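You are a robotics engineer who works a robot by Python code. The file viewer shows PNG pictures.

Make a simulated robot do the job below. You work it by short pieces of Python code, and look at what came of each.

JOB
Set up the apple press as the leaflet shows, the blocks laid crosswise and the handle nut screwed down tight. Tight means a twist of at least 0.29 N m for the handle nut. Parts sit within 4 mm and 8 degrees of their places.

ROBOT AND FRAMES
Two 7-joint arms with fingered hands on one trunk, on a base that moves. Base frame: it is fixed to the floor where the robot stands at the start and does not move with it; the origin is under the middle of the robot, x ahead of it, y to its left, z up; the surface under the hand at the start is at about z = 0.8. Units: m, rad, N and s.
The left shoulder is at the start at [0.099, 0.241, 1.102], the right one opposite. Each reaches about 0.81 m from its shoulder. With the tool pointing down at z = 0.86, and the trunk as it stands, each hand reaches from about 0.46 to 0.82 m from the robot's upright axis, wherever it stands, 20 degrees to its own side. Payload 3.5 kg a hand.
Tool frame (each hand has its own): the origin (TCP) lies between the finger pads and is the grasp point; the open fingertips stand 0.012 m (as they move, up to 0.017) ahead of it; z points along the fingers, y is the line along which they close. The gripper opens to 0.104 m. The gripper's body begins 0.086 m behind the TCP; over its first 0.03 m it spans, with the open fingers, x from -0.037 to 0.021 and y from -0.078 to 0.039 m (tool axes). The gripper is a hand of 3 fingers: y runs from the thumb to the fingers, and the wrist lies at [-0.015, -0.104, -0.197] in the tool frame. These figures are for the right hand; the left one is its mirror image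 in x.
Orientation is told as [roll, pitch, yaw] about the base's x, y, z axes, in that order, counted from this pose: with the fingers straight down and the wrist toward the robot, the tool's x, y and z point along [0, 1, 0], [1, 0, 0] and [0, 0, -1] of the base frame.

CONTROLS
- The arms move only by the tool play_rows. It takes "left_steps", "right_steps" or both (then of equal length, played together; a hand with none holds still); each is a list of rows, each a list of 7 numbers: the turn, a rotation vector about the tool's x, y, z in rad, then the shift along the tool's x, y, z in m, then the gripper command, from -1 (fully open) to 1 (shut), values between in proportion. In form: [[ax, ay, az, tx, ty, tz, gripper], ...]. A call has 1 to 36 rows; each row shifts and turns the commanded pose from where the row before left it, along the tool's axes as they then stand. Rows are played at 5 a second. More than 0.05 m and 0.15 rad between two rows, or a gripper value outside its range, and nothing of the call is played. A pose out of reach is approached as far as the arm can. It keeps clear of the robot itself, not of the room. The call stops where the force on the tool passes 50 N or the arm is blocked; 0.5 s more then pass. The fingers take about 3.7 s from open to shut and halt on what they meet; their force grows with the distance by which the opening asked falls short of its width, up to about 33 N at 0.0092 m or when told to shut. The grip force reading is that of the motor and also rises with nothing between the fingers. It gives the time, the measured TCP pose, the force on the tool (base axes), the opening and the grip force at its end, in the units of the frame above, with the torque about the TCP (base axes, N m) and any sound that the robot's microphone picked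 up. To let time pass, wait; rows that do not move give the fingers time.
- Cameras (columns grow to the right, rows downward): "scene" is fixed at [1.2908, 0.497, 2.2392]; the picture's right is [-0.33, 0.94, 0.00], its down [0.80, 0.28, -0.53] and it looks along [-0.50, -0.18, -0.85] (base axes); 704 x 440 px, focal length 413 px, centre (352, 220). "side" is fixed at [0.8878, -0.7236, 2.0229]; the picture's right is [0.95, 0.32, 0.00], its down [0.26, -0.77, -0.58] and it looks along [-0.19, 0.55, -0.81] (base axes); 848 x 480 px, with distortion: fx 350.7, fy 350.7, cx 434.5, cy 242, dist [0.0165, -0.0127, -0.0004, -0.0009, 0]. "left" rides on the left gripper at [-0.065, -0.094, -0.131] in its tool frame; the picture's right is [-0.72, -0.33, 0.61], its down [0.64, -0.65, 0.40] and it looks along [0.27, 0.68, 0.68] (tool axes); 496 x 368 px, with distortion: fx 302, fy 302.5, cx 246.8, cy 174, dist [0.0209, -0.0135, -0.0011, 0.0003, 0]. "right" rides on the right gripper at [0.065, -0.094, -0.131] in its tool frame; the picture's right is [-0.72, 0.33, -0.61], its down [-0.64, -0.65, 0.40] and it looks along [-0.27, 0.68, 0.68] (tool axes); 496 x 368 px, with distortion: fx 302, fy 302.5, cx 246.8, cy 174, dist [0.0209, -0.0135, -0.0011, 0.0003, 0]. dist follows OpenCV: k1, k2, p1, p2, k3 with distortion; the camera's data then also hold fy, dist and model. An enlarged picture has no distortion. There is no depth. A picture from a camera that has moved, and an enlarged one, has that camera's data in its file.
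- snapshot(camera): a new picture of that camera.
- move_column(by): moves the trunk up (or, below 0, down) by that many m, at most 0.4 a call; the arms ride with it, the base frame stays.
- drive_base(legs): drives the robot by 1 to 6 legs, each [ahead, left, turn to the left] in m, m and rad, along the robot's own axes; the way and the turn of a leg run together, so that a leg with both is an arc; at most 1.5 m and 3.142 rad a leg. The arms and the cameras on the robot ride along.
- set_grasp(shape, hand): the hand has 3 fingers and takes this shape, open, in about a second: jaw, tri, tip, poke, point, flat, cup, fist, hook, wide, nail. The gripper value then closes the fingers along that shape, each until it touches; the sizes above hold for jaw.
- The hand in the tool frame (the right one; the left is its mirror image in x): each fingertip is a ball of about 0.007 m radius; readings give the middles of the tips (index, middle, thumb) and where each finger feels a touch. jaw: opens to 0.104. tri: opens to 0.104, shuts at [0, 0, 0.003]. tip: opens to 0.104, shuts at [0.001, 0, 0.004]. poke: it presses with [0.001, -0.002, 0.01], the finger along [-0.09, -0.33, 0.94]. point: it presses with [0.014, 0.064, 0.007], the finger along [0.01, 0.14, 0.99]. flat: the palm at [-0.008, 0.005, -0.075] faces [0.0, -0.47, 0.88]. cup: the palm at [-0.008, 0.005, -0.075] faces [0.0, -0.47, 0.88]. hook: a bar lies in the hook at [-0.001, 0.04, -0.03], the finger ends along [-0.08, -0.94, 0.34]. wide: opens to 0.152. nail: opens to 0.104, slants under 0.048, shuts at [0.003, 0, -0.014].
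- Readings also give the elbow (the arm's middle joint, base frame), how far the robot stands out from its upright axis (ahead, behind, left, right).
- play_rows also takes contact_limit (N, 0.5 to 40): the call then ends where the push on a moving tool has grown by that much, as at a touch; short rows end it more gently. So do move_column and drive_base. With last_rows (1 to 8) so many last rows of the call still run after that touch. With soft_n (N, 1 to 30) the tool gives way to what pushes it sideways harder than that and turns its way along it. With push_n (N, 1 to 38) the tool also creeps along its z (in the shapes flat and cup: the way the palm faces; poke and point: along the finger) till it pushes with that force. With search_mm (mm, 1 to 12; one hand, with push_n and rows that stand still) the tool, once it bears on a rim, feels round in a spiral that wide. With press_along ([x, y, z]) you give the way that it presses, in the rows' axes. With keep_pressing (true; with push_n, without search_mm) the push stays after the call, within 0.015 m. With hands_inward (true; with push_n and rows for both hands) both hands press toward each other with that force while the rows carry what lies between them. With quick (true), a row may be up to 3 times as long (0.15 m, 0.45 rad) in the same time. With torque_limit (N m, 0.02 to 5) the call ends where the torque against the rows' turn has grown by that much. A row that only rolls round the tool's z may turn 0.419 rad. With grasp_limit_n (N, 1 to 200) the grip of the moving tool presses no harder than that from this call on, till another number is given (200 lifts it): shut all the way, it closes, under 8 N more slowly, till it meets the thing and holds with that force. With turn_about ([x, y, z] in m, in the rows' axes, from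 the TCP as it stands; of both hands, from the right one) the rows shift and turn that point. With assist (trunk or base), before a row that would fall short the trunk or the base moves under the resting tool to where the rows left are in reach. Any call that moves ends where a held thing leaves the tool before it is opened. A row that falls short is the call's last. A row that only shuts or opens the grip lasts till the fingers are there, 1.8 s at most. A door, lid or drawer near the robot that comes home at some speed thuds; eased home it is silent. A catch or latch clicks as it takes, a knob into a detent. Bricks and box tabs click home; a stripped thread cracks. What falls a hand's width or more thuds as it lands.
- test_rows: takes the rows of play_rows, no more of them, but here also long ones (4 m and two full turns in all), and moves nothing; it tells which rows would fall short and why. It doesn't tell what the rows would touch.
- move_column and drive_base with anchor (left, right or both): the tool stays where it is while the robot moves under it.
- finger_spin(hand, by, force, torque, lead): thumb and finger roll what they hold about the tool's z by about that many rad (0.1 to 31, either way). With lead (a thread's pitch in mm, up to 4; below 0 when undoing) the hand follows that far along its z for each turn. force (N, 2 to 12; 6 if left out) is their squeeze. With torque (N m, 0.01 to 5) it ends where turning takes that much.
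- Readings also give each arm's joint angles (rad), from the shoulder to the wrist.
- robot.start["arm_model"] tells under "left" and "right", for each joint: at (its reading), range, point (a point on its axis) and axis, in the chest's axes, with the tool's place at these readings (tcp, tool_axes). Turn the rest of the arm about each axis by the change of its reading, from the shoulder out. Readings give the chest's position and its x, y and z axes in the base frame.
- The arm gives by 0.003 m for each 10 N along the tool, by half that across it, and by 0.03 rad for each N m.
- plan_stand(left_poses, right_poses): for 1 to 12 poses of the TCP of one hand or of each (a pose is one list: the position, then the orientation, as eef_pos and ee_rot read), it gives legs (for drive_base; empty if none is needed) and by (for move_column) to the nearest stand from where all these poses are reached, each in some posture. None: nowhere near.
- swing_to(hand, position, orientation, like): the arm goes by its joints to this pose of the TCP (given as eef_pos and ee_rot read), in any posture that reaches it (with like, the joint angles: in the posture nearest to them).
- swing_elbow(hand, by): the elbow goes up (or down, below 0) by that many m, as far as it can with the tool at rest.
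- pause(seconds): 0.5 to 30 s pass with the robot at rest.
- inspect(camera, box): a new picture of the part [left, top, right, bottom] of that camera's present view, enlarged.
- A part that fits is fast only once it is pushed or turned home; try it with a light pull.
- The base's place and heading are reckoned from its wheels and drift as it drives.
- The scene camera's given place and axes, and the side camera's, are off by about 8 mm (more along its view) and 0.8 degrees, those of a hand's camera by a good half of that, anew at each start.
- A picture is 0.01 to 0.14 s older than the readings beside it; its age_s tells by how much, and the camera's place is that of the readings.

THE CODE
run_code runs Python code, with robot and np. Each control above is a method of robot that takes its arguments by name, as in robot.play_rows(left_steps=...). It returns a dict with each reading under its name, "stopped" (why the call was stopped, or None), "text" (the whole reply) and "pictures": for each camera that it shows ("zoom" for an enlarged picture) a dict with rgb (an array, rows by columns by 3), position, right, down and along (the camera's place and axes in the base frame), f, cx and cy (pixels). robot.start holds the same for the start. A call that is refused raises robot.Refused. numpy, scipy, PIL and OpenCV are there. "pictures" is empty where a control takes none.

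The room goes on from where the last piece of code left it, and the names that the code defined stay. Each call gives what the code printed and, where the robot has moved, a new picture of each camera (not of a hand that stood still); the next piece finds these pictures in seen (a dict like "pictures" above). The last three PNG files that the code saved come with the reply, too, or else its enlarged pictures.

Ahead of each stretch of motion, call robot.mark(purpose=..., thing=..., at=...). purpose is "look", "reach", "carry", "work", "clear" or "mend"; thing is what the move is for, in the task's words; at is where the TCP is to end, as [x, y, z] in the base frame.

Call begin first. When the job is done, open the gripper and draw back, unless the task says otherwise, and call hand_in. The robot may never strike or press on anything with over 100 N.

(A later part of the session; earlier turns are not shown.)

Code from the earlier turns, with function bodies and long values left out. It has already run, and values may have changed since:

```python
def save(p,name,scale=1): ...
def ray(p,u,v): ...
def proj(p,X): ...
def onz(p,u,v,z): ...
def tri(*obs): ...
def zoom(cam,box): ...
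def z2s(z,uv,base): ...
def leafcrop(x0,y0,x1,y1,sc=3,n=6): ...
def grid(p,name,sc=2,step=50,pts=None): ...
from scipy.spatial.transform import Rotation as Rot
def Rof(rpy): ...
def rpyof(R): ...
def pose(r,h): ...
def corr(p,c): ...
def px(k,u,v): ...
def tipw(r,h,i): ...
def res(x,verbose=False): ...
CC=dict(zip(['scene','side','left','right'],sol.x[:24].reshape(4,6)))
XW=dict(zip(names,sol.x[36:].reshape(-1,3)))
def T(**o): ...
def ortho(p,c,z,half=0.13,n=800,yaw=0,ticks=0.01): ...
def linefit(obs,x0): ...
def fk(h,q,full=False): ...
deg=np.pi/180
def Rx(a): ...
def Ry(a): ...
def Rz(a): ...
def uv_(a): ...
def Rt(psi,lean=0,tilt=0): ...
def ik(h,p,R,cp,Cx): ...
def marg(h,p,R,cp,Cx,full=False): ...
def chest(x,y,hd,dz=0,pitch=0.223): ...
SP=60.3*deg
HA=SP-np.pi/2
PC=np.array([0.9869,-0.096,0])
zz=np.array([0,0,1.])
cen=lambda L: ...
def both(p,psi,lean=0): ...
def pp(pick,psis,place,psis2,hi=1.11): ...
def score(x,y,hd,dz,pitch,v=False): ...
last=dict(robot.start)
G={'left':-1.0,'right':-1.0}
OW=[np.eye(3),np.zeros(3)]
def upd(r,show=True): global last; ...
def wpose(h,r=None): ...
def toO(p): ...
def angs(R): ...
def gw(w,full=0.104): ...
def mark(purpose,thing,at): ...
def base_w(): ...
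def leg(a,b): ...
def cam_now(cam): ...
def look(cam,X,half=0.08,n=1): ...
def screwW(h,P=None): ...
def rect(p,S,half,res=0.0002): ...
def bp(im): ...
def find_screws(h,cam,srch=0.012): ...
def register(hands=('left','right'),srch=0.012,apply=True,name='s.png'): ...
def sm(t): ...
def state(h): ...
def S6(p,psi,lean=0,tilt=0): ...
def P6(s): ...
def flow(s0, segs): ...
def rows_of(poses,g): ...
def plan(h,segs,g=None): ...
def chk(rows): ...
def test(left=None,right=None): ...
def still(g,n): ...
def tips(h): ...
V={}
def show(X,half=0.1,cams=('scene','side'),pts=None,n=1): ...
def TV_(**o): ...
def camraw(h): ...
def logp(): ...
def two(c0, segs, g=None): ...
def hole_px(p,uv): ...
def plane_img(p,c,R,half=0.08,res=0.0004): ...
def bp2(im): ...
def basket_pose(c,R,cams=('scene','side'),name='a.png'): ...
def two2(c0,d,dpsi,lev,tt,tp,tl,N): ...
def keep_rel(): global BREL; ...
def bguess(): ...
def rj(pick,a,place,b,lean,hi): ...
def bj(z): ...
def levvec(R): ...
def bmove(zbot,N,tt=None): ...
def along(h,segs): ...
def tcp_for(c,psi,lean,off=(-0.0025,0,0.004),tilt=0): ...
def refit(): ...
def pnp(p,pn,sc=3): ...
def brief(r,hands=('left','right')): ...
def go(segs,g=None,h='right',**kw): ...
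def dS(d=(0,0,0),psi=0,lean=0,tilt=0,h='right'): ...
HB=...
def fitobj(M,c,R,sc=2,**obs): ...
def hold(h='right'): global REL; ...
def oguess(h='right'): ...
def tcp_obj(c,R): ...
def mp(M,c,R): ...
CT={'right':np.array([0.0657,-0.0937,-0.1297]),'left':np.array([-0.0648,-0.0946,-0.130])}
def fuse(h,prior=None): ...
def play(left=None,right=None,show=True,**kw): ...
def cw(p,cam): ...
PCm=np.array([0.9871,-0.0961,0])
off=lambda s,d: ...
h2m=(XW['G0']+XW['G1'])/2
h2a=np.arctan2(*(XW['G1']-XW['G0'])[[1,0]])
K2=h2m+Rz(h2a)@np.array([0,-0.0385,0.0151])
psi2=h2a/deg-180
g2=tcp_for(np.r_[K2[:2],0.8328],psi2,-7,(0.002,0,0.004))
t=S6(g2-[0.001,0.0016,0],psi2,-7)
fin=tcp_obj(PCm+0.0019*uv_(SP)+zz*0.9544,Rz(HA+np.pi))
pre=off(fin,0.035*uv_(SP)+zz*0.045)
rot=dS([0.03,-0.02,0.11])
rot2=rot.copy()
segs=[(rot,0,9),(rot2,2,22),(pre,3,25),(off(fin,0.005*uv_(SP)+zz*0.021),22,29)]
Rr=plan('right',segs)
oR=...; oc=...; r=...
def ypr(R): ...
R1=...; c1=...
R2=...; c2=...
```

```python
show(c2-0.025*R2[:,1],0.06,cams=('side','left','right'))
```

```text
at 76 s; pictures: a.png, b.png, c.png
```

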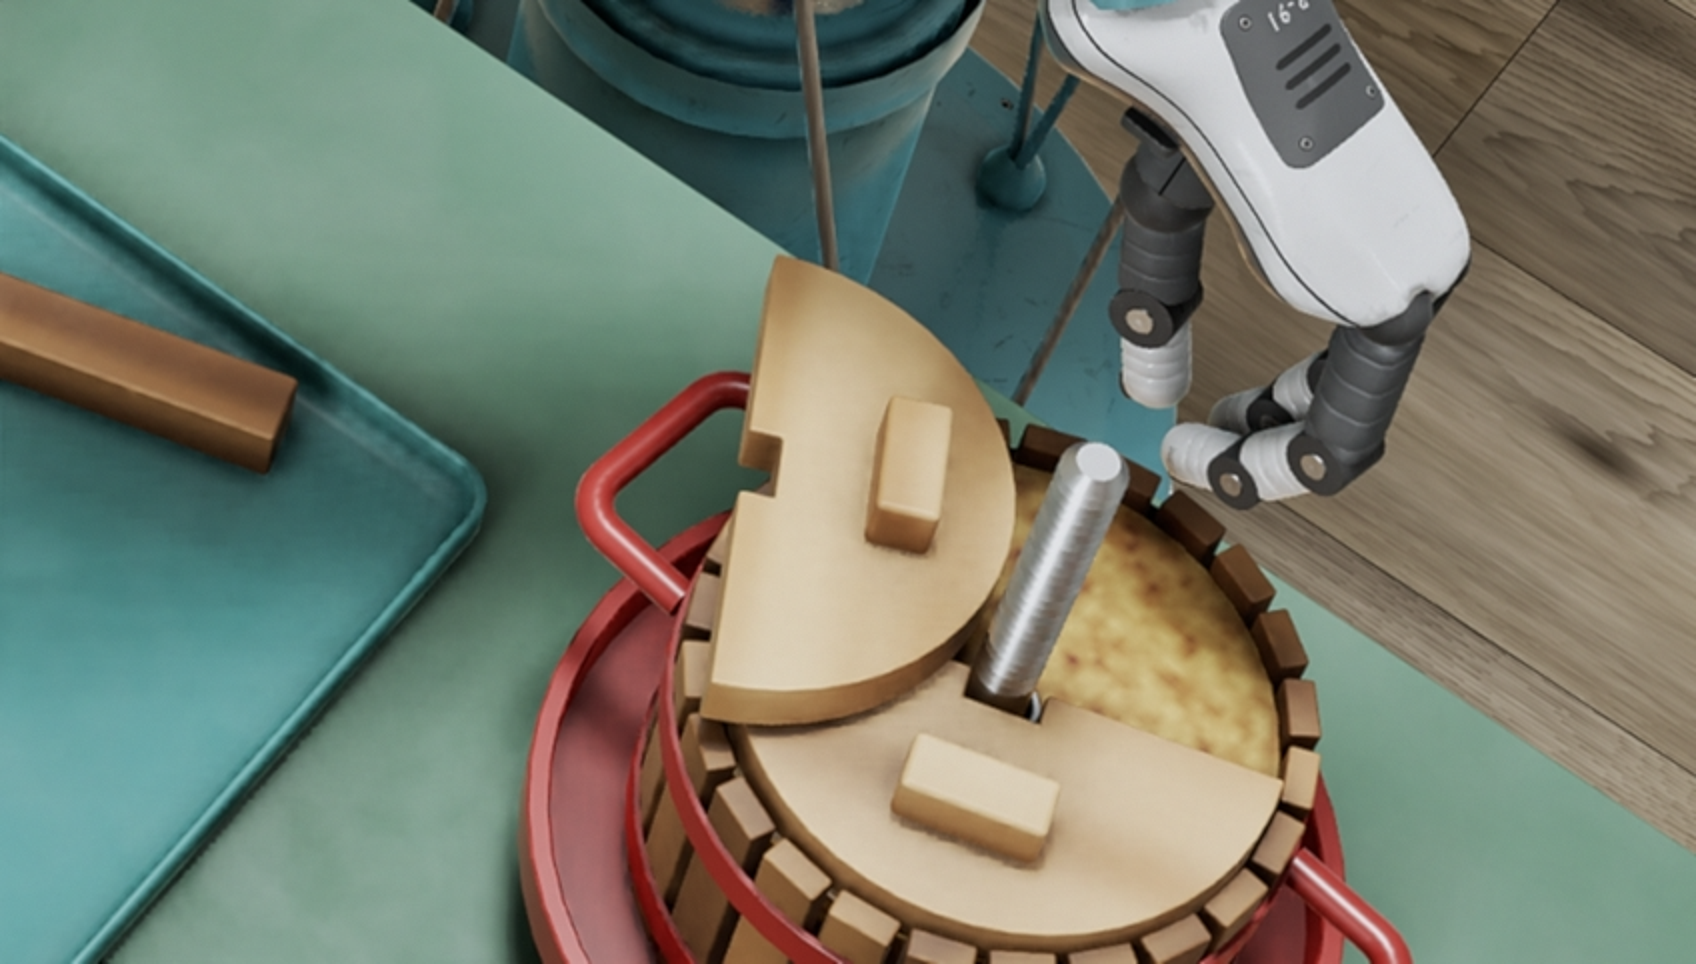

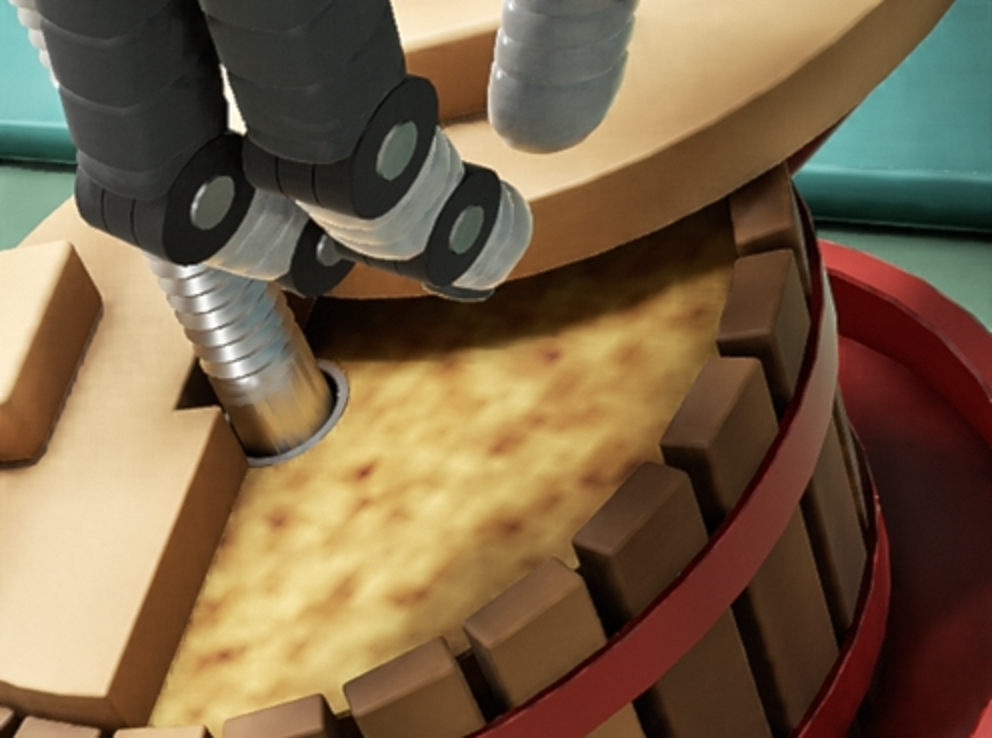

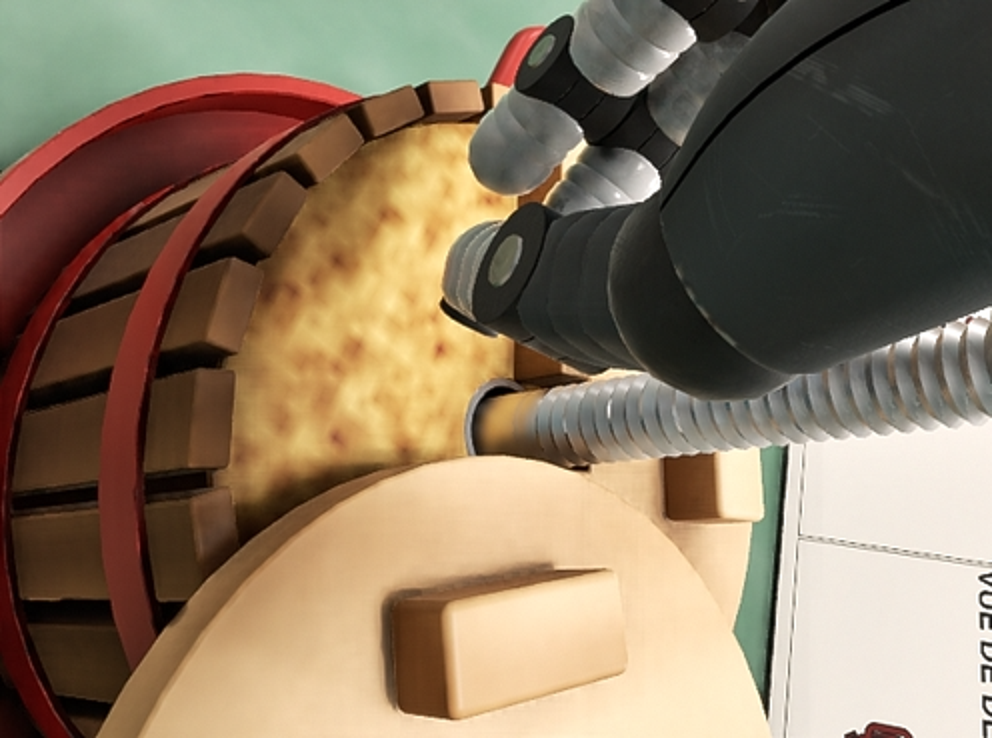

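```python
c2,R2=fitobj(HB,c2,R2,scene=dict(e0=(645,119)),side=dict(e1=(777,254),e0=(710,684),n1=(749,430),i1=(784,435),i0=(776,497),n0=(740,490),E0=(700,717),k2=(891,395),k3=(953,405),k1=(876,507),k0=(939,519)),right=dict(k3=(442,599),k2=(450,722),k0=(616,567),k1=(630,671)))
K2=c2+R2@np.array([0,-0.0385,0.0151]);print(K2)
def hand_sph(w):
    y=w/2+0.007;S=[]
    def chain(pts):
        for a,b in zip(pts[:-1],pts[1:]):
            for t in np.linspace(0,1,5): S.append(np.array(a)*(1-t)+np.array(b)*t)
    chain([(0.006,y,0.004,.007),(0.007,min(y+0.017,0.053+max(0,y-0.058)),-0.01,.009),(0.008,0.046,-0.036,.011),(0.008,0.025,-0.078,.012)])
    chain([(-0.011,y,0.004,.007),(-0.011,min(y+0.018,0.066+max(0,y-0.058)),-0.01,.009),(-0.012,0.056,-0.04,.011),(-0.014,0.03,-0.08,.013)])
    chain([(0,-y,0.003,.0075),(0.002,-min(y+0.01,0.054),-0.021,.011),(0.003,-0.042,-0.055,.014),(0.003,-0.04,-0.08,.021)])
    chain([(-0.013,0.018,-0.086,.015),(-0.014,-0.02,-0.11,.015),(-0.022,-0.06,-0.135,.017)]);chain([(0.006,0.018,-0.086,.015),(0.006,-0.06,-0.14,.016)])
    S.append([0.068,-0.1,-0.138,.025]);return np.array(S)
def sd_cyl(P,c,r,top):
    a=np.linalg.norm(P[:,:2]-c[:2],axis=1)-r;b=P[:,2]-top
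    return np.where((a>0)&(b>0),np.hypot(a,b),np.maximum(a,b))
def sd_box(P,c,yaw,hs):
    q=np.abs((P-c)@Rz(yaw))-hs;return np.linalg.norm(np.maximum(q,0),axis=1)+np.minimum(q.max(1),0)
BH=np.array([0.0545,0.0105,0.00985])
def blk_yaw(L_):
    P=np.array([XW[L_+str(i)][:2] for i in range(4)]);v=np.linalg.svd(P-P.mean(0))[2][0];return np.arctan2(v[1],v[0])
LA=np.array([0.7663,-0.3148,0.808]);LB=np.array([1.1548,-0.4679,0.806]);LT=np.array([0.7123,-0.4554,1.0675])
def sd_leaf(P):
    e1=(LB-LA)/np.linalg.norm(LB-LA);e2=LT-LA;e2=e2-e1*(e1@e2);e2/=np.linalg.norm(e2);n=np.cross(e2,e1);n*=np.sign(n[2]);Q=P-LA
    return np.max([Q@n,-Q@e1,Q@e1-0.42,P[:,2]-1.068],0)
OBS={'spindle':lambda P:sd_cyl(P,PCm,0.008,1.058),'basket':lambda P:sd_cyl(P,PCm,0.08,0.951),'handles':lambda P:sd_box(P,PCm+zz*0.925,HA,[0.117,0.035,0.005]),
 'pan':lambda P:sd_cyl(P,PCm,0.106,0.866),'tray':lambda P:P[:,2]-0.8087,'leaf':sd_leaf,
 'knob1':lambda P:sd_box(P,c1+R1@[0,-0.0385,0.0075],ypr(R1)[0]*deg,[0.0175,0.0077,0.0076]),
 'plate':lambda P:sd_cyl(P,XW['plate'],0.018,0.833),'nut':lambda P:sd_box(P,XW['nut']-zz*0.014,-25*deg,[0.07,0.018,0.0145])}
for L_ in 'ABCD': OBS[L_]=(lambda c,a:lambda P:sd_box(P,c,a,BH))(cen(L_)-zz*0.00985,blk_yaw(L_))
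an=np.linspace(np.pi,2*np.pi,40)
HBP=np.array([[r_*np.cos(a),min(r_*np.sin(a)+0.0017,0),z] for a in an for r_ in(0.0677,0.055,0.042,0.03,0.02,0.0137) for z in(0,-0.0143)]+[[x,0,z] for x in(-.0096,.0096) for z in(0,-.0143)]+[[0,-.0079,0]])
def clear(segs,w,held=None,skip=(),s0=None):
    tr=np.array(flow(state('right') if s0 is None else s0,segs));tt=np.linspace(0,len(tr)-1,4*len(tr));tr=np.array([np.interp(tt,np.arange(len(tr)),tr[:,i]) for i in range(6)]).T
    S=np.vstack([hand_sph(x) for x in np.atleast_1d(w)]);out={}
    for t,s in zip(tt,tr):
        p,R=P6(s);P=p+S[:,:3]@R.T
        for k,f in OBS.items():
            if k in skip: continue
            d=[('hand-'+k,(f(P)-S[:,3]).min())]
            if held is not None: d.append(('obj-'+k,f(p+(REL[0]+held@REL[1].T)@R.T).min()))
            for kk,v in d:
                if kk not in out or v<out[kk][0]: out[kk]=(v,t)
    print({k:(round(v*1000,1).item(),round(t,1).item()) for k,(v,t) in out.items() if v<0.03});return {k:v for k,(v,t) in out.items()}
psi2=ypr(R2)[0]-180
g2=tcp_for(c2+R2@np.array([0,-0.0385,0.0100]),psi2,0,(0.000,0,0.004),tilt=-ypr(R2)[1]);t2=S6(g2,psi2,0,-ypr(R2)[1])
print(g2,(Rt(*t2[3:]).T@R2).round(3))
segs=[(dS(0.022*uv_(130*deg)+zz*0.012),0,5),(off(t2,zz*0.028+0.006*uv_(150*deg)),1,12),(off(t2,zz*0.022),9,13)]
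cl=clear(segs,[0.01,0.052]);print(along('right',segs));Rr=plan('right',segs,gw(0.052));r=test(None,Rr)
```

```text
obj [ 0.9135 -0.0663  0.9689] ypr [94.5719  5.8816 -0.8073] max res mm 0.7950156848742784 sd [0.1 0.2 0.4] [0.3 0.5 0.2] handcam off [-0.0023 -0.0012 -0.0005]
[ 0.9515 -0.0617  0.9845]
[ 0.9516 -0.0618  0.9834] [[ 0.    -1.    -0.014]
 [-1.    -0.     0.   ]
 [-0.     0.014 -1.   ]]
{'hand-spindle': (-15.2, 6.9)}
[0.49, 0.48, 0.46, 0.42, 0.38, 0.36, 0.35, 0.34, 0.34, 0.34, 0.35, 0.37, 0.38, 0.39]
R (13, np.float64(0.132), np.float64(0.0087))
every row is in reach
right fingertips at the last pose, as now bent (base frame): [[0.951, -0.08, 1.001], [0.934, -0.08, 1.001], [0.944, -0.061, 1.0]]
at 76 s; pictures: scene, side
```

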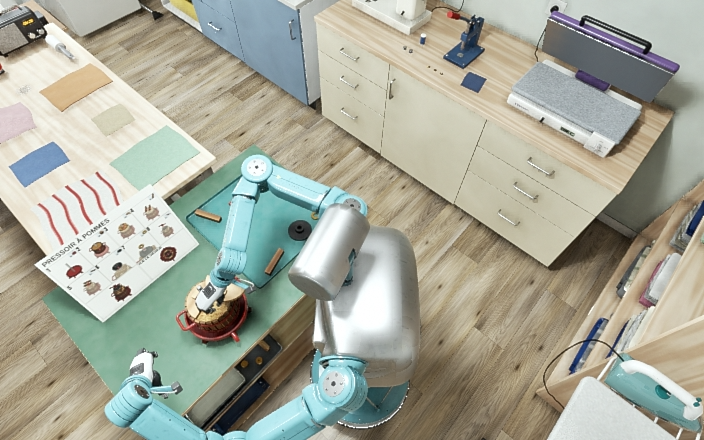

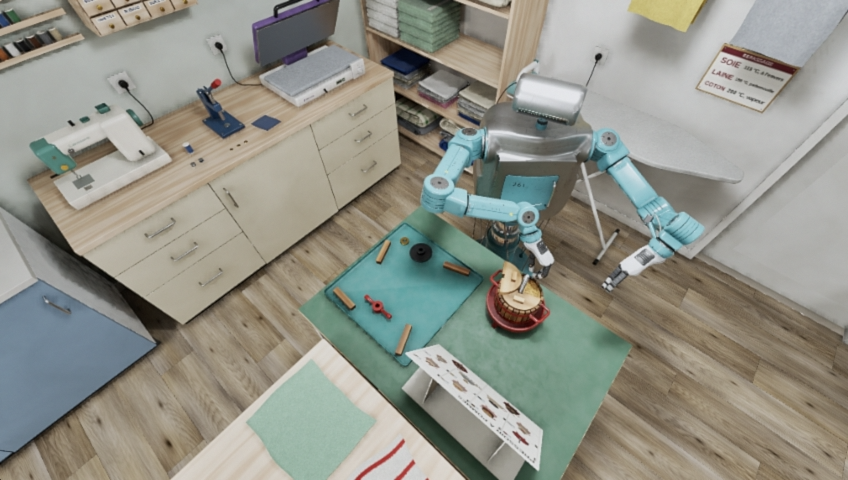

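```python
s=state('right')
w1=s.copy();w1[:3]=PCm+0.1*uv_(118*deg)+zz*1.018
w2=w1.copy();w2[3:]=t2[3:];w2[:3]=PCm+0.1*uv_(122*deg)+zz*1.018
segs=[(w1,0,6),(w2,2,12),(off(t2,zz*0.022),8,15)]
cl=clear(segs,[0.01,0.052]);print(along('right',segs));Rr=plan('right',segs,gw(0.052));print(chk(Rr))
if min(cl.values())>0.005:
    mark('mend','second half board',g2)
    r=play(right=Rr)
    register(('right',),apply=False,name=None)
    P=np.vstack([mp(HB,c2,R2),tips('right'),PC+zz*1.058])
    show(K2,0.075,cams=('side','right'),pts=P)
```

```text
{'hand-spindle': (5.4, 15.0)}
[0.49, 0.47, 0.41, 0.34, 0.26, 0.19, 0.16, 0.16, 0.16, 0.18, 0.22, 0.27, 0.31, 0.35, 0.37, 0.39]
(15, np.float64(0.144), np.float64(0.0193))
t 79.7 stopped: None {}
  right [ 0.9523 -0.0617  1.006 ] [-85.41   0.    -6.07] F [0.1, 0.1, 0.3] T [0.0, 0.03, 0.02] w 0.0501 gf 0.0 q [ 1.8   0.44 -1.74  2.12  0.88 -1.68  1.93] tips [[0.0057, 0.0342, 0.0037], [-0.0108, 0.0337, 0.004], [-0.0001, -0.0342, 0.0029]]
right {'side': 4} seen minus reckoned (mm) [-2.1  0.1  0.2]
at 80 s; pictures: scene, right, side, a.png, b.png
```

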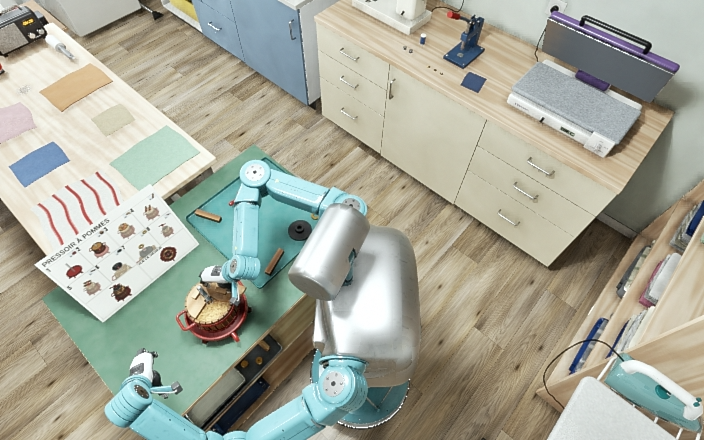

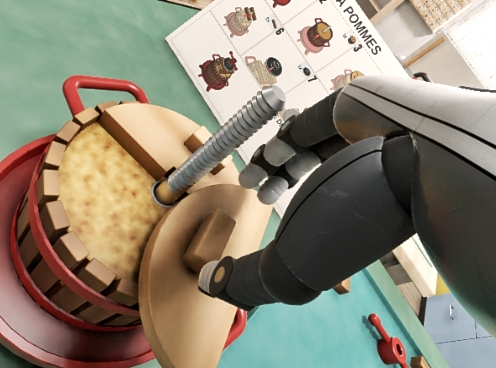

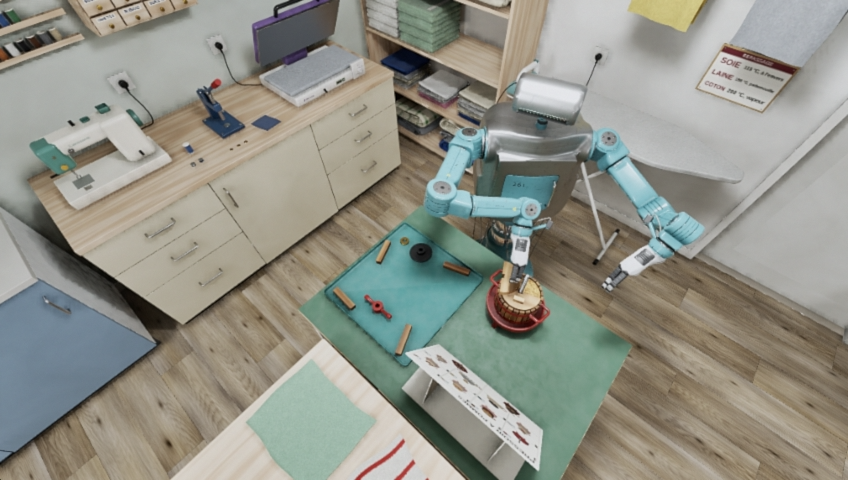

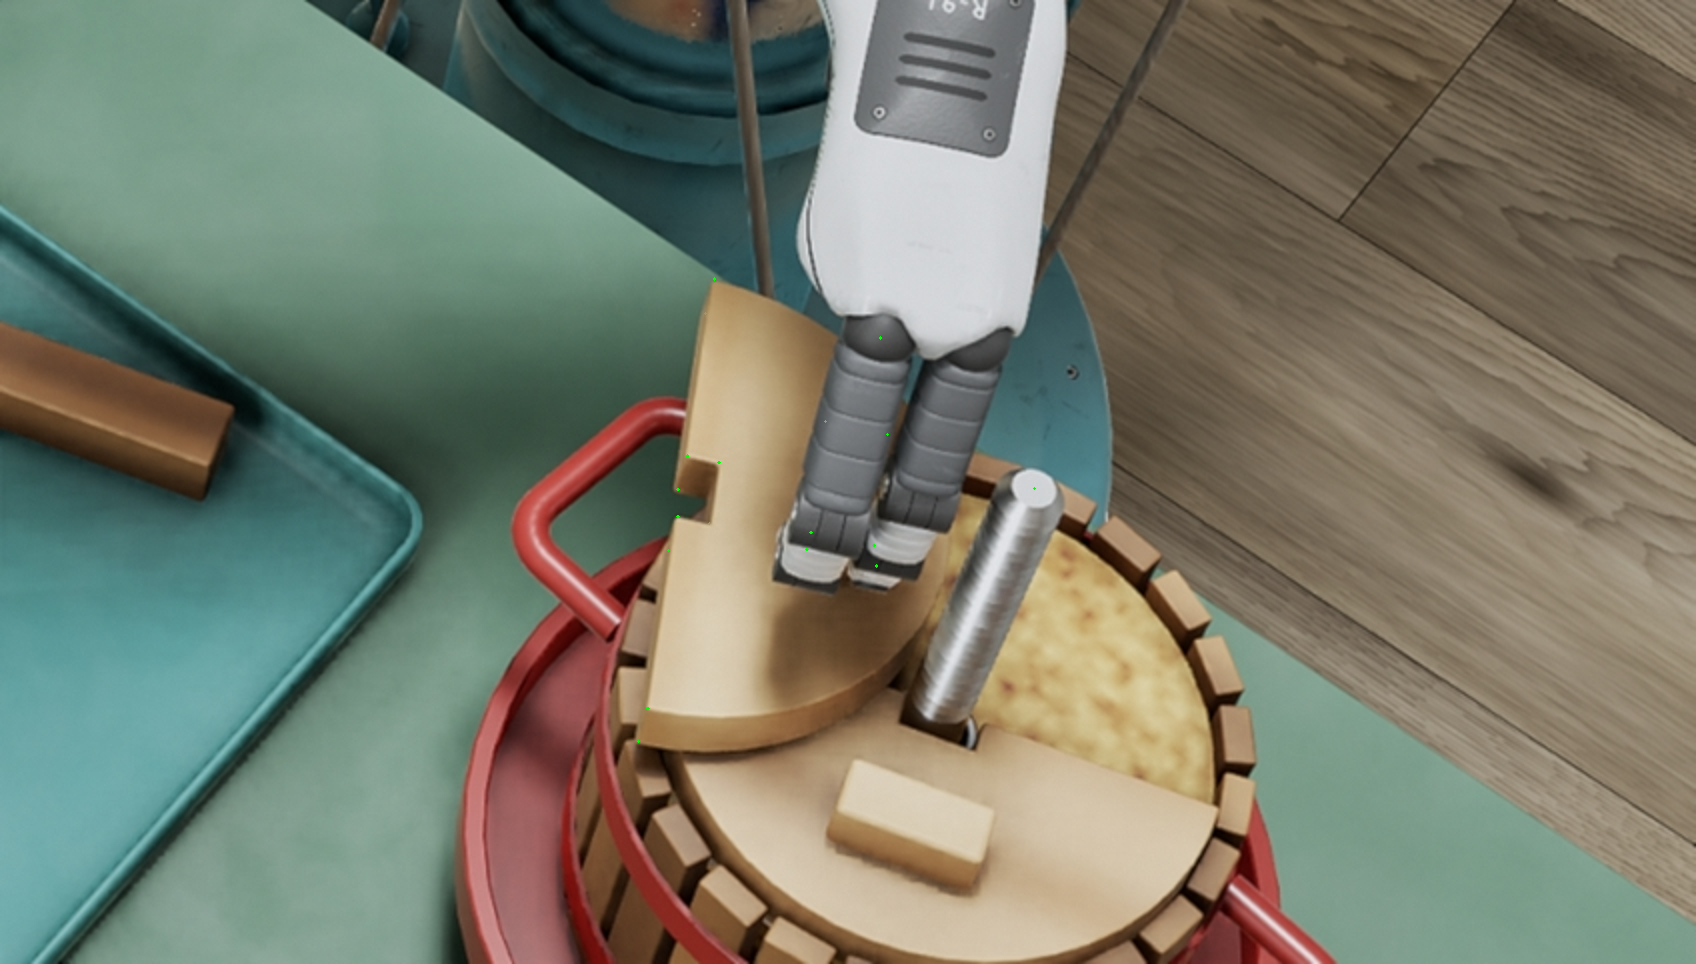

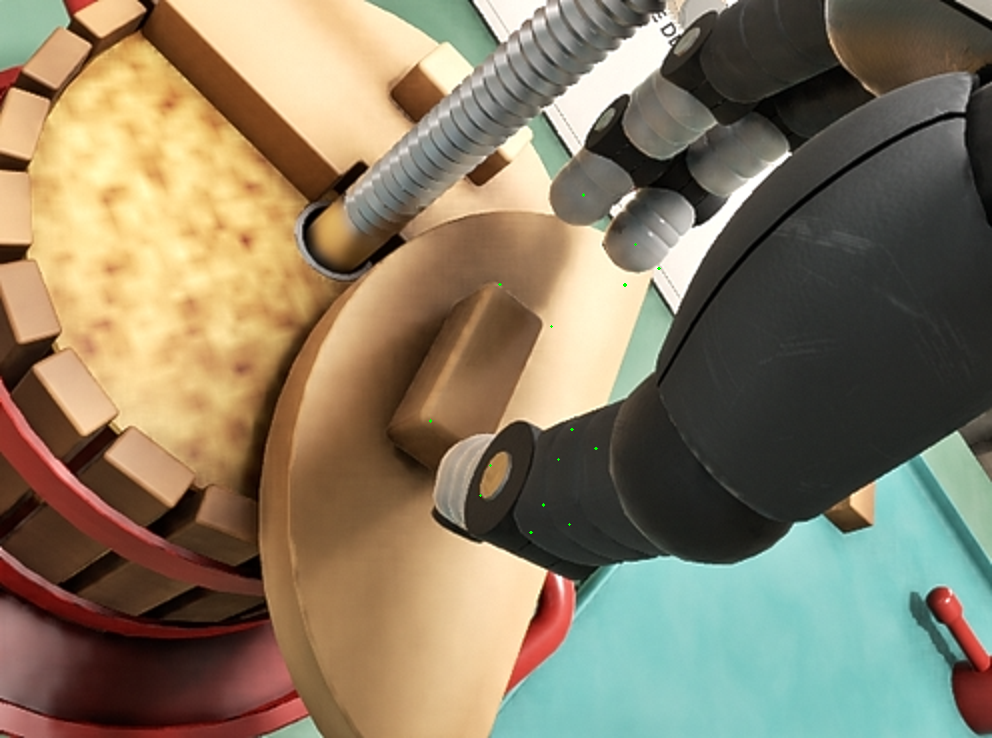

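```python
t=off(t2,[0.0023,0,-0.0003])
segs=[(off(t,zz*0.012),0,3),(t,1,5)];cl=clear(segs,0.052)
r=go(segs)
if np.linalg.norm(r['right_contact_force'])<2.5:
    r=play(right=still(1,1),grasp_limit_n=12)
show(K2,0.075,cams=('side','right'),pts=np.vstack([mp(HB,c2,R2),tips('right')]))
```

```text
{'hand-spindle': (3.1, 3.0), 'hand-basket': (18.2, 5.0), 'hand-knob1': (22.3, 5.0)}
t 81.2 stopped: None {}
  right [ 0.9536 -0.0615  0.9827] [-85.41   0.    -6.07] F [0.4, 0.0, 0.0] T [0.02, -0.01, 0.0] w 0.0501 gf 0.1 q [ 1.75  0.44 -1.78  2.11  0.82 -1.67  1.95] tips [[0.0057, 0.0342, 0.0037], [-0.0108, 0.0337, 0.004], [-0.0001, -0.0342, 0.0029]]
t 82.8 stopped: None {'left_mean force': [-0.08, -0.02, 0.05], 'right_mean force': [0.15, -0.1, 0.1], 'right_touch': [[0.0064, 0.0168, 0.0036], [-0.0083, 0.0165, 0.0044], [0.0, -0.0188, 0.0031]]}
  right [ 0.9535 -0.0613  0.9825] [-85.41   0.    -6.07] F [0.1, 0.4, -0.3] T [-0.02, -0.02, 0.01] w 0.029 gf 11.9 q [ 1.75  0.44 -1.78  2.11  0.82 -1.67  1.95] tips [[0.0064, 0.0208, 0.004], [-0.0108, 0.0219, 0.0039], [-0.0007, -0.0232, 0.0034]]
at 83 s; pictures: scene, right, side, a.png, b.png
```

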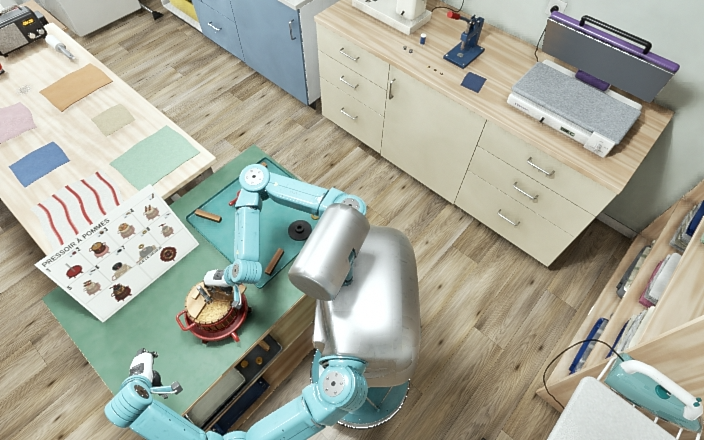

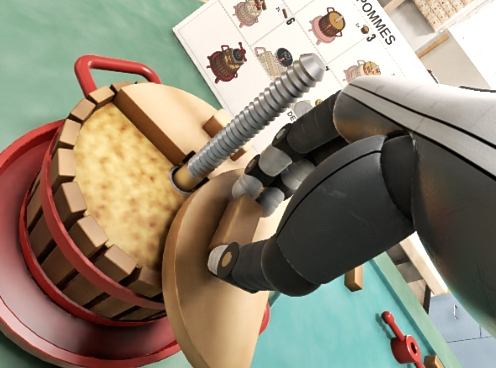

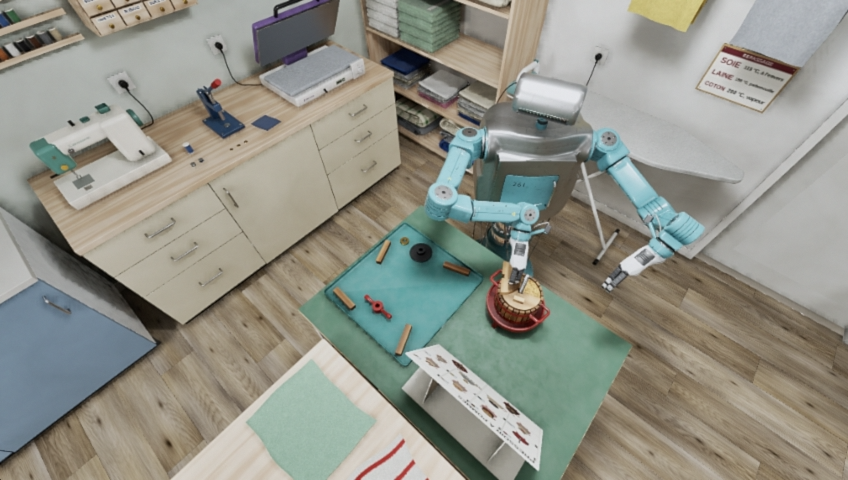

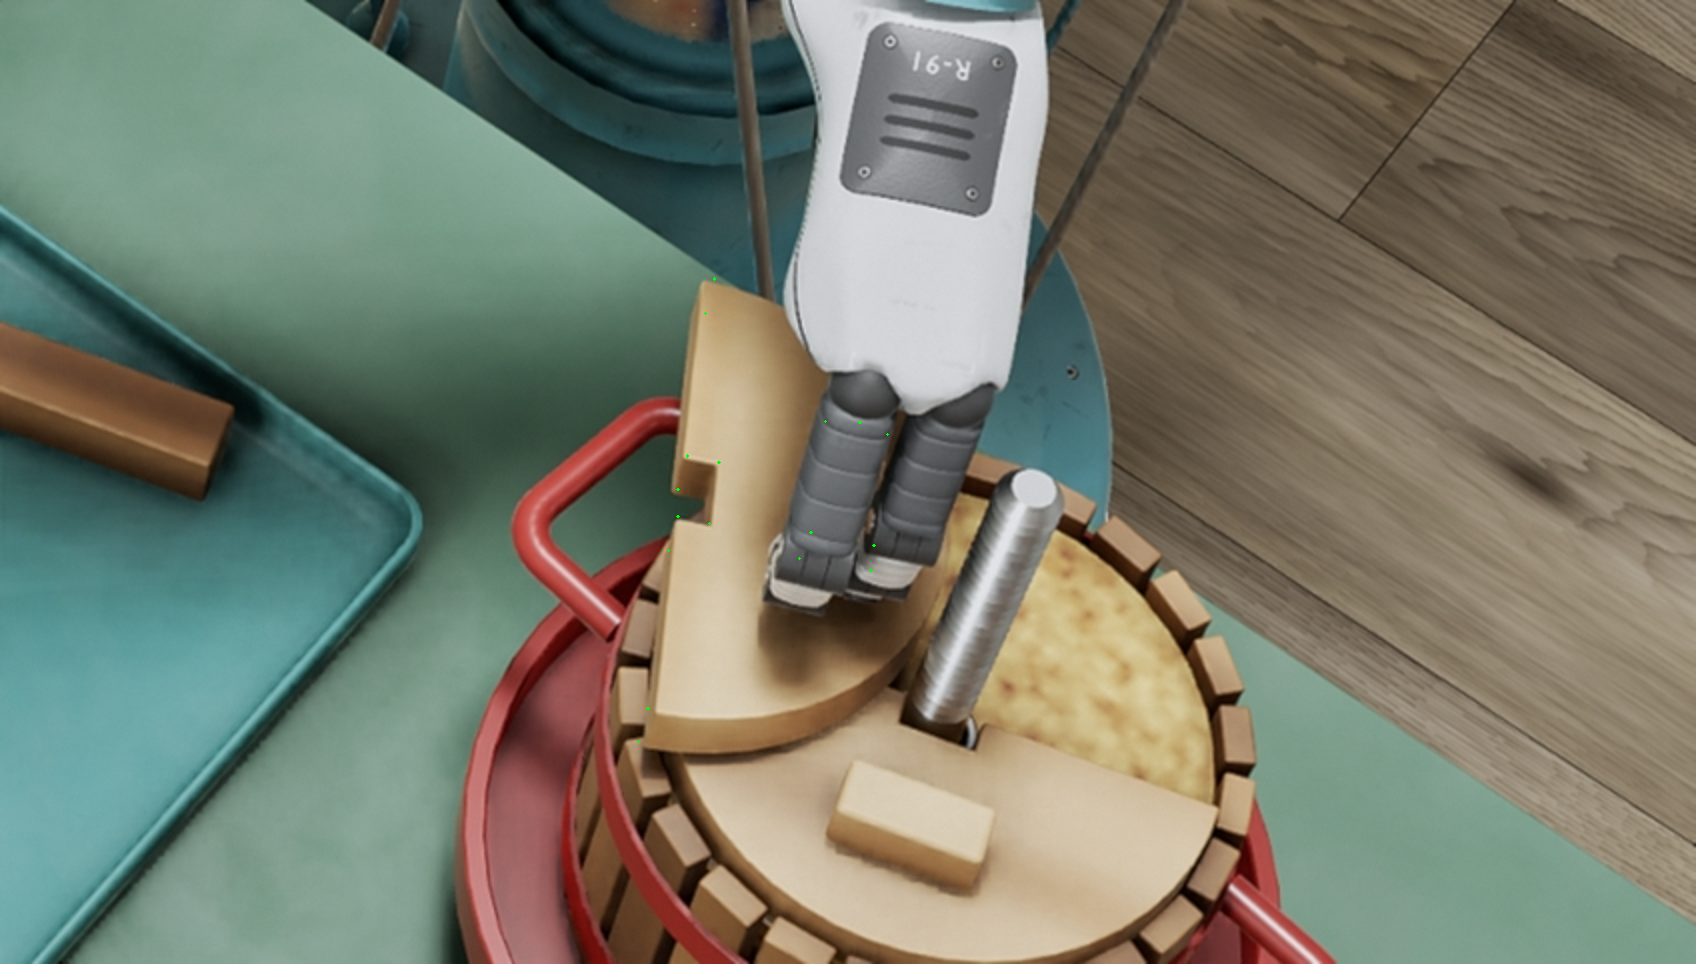

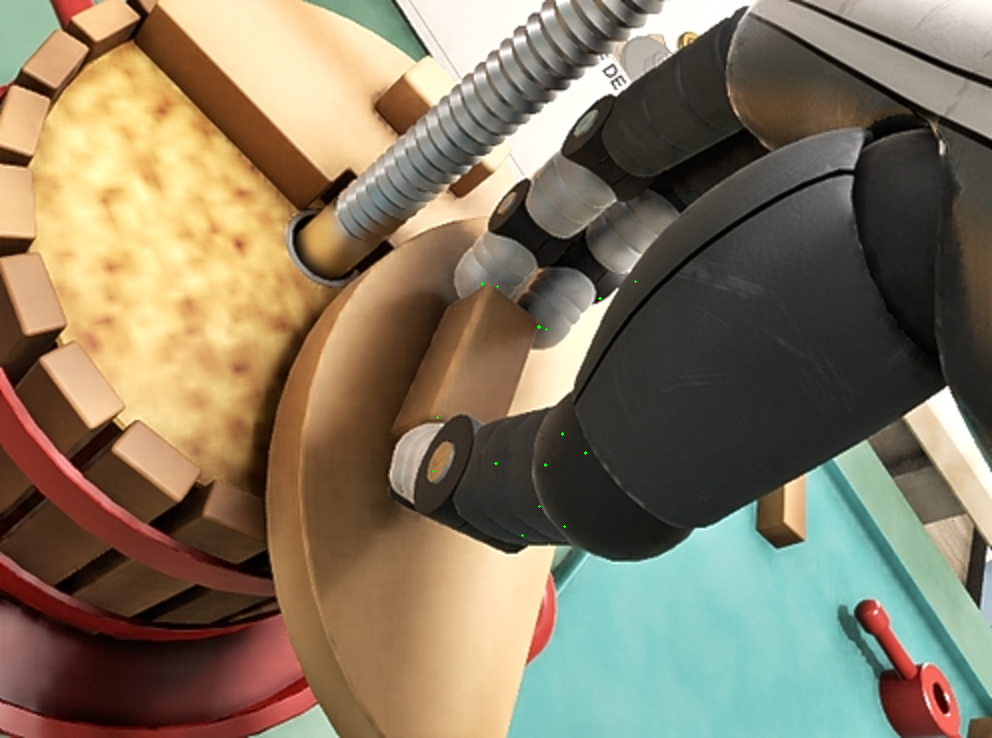

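```python
def bias(p): return np.array([-0.006*(p[0]-0.66),-0.006*(p[1]+0.1),0])
def wpose(h,r=None):
    p,R=pose(r or last,h);p=OW[0]@p+OW[1]
    return (p+bias(p) if h=='right' else p),OW[0]@R
def cw(p,cam):
    raw=p
    if cam in G:
        t,R=pose(last,cam);p=dict(p);p['position']=t+R@CT[cam]
    q=corr(p,CC[cam])
    if cam in G:
        for k in('right','down','along'): q[k]=OW[0]@q[k]
        q['position']=OW[0]@q['position']+OW[1]
        if cam=='right': q['position']=q['position']+bias(q['position'])
    q['raw']=raw;q['cam']=cam
    return q
V['right']=cw(V['right']['raw'],'right')
oc,oR=fitobj(HB,c2,R2,side=dict(e1=(702,281),e0=(656,714),n1=(683,460),i1=(717,463),i0=(712,525),n0=(676,520),E0=(644,748)),right=dict(k0=(486,282),k1=(541,323)))
hold()
y1=ypr(R1)[0]*deg;n1=uv_(y1+np.pi/2)
fin=tcp_obj(PCm+0.0019*n1+zz*0.9544,Rz(y1+np.pi));print(fin[:3],fin[3:]/deg)
s=state('right')
w0=off(s,zz*0.014+0.006*uv_(140*deg));w0[4:]=fin[4:]
w1=w0.copy();w1[:2]=(PCm+0.1*uv_(112*deg))[:2]
w2=fin.copy();w2[:3]=PCm+0.095*n1+zz*w0[2]
segs=[(w0,0,4),(w1,2,9),(w2,4,19),(off(fin,0.005*n1+zz*0.021),14,24)]
cl=clear(segs,0.035,HBP,skip=('basket',));print(along('right',segs));Rr=plan('right',segs);r=test(None,Rr)
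if cl['obj-spindle']>0.002 and cl['hand-spindle']>0.003 and 'every row is in reach' in r and chk(Rr)[1]<=0.15:
    r=play(right=Rr)
    oc,oR=oguess()
    show(oc,0.07,cams=('scene','side','left'),pts=mp(HB,oc,oR))
```

```text
obj [ 0.9132 -0.0682  0.9703] ypr [96.7165  6.0226  1.1498] max res mm 0.5744872012579672 sd [0.2 0.8 1.3] [0.4 1.4 0.2] handcam off [ 0.0003 -0.0004 -0.    ]
[ 0.9893 -0.0554  0.9675] [-6.3049  0.9255 -0.0123]
{'hand-spindle': (5.3, 0.0), 'obj-spindle': (3.8, 24.0), 'obj-handles': (19.8, 0.0), 'hand-knob1': (27.4, 0.0), 'obj-knob1': (13.5, 0.0)}
[0.39, 0.39, 0.4, 0.4, 0.38, 0.35, 0.32, 0.28, 0.25, 0.24, 0.24, 0.26, 0.28, 0.31, 0.34, 0.39, 0.44, 0.49, 0.53, 0.57, 0.59, 0.62, 0.64, 0.65, 0.66]
R (24, np.float64(0.138), np.float64(0.0118))
every row is in reach
right fingertips at the last pose, as now bent (base frame): [[1.005, -0.057, 0.983], [1.004, -0.074, 0.983], [0.96, -0.057, 0.984]]
t 87.8 stopped: None {'right_touch': [[0.0064, 0.0169, 0.0035], [-0.0091, 0.017, 0.0047], [0.0004, -0.019, 0.0029]]}
  right [ 0.9891 -0.0505  0.9874] [-6.4   1.6  -0.06] F [-0.2, -0.4, -0.3] T [0.02, 0.02, 0.0] w 0.0291 gf 11.8 q [ 1.75  0.63 -1.73  1.84  1.55 -0.79  0.1 ] tips [[0.0064, 0.0208, 0.004], [-0.0108, 0.0219, 0.0039], [-0.0007, -0.0232, 0.0034]]
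at 88 s; pictures: scene, right, side, a.png, b.png, c.png
```

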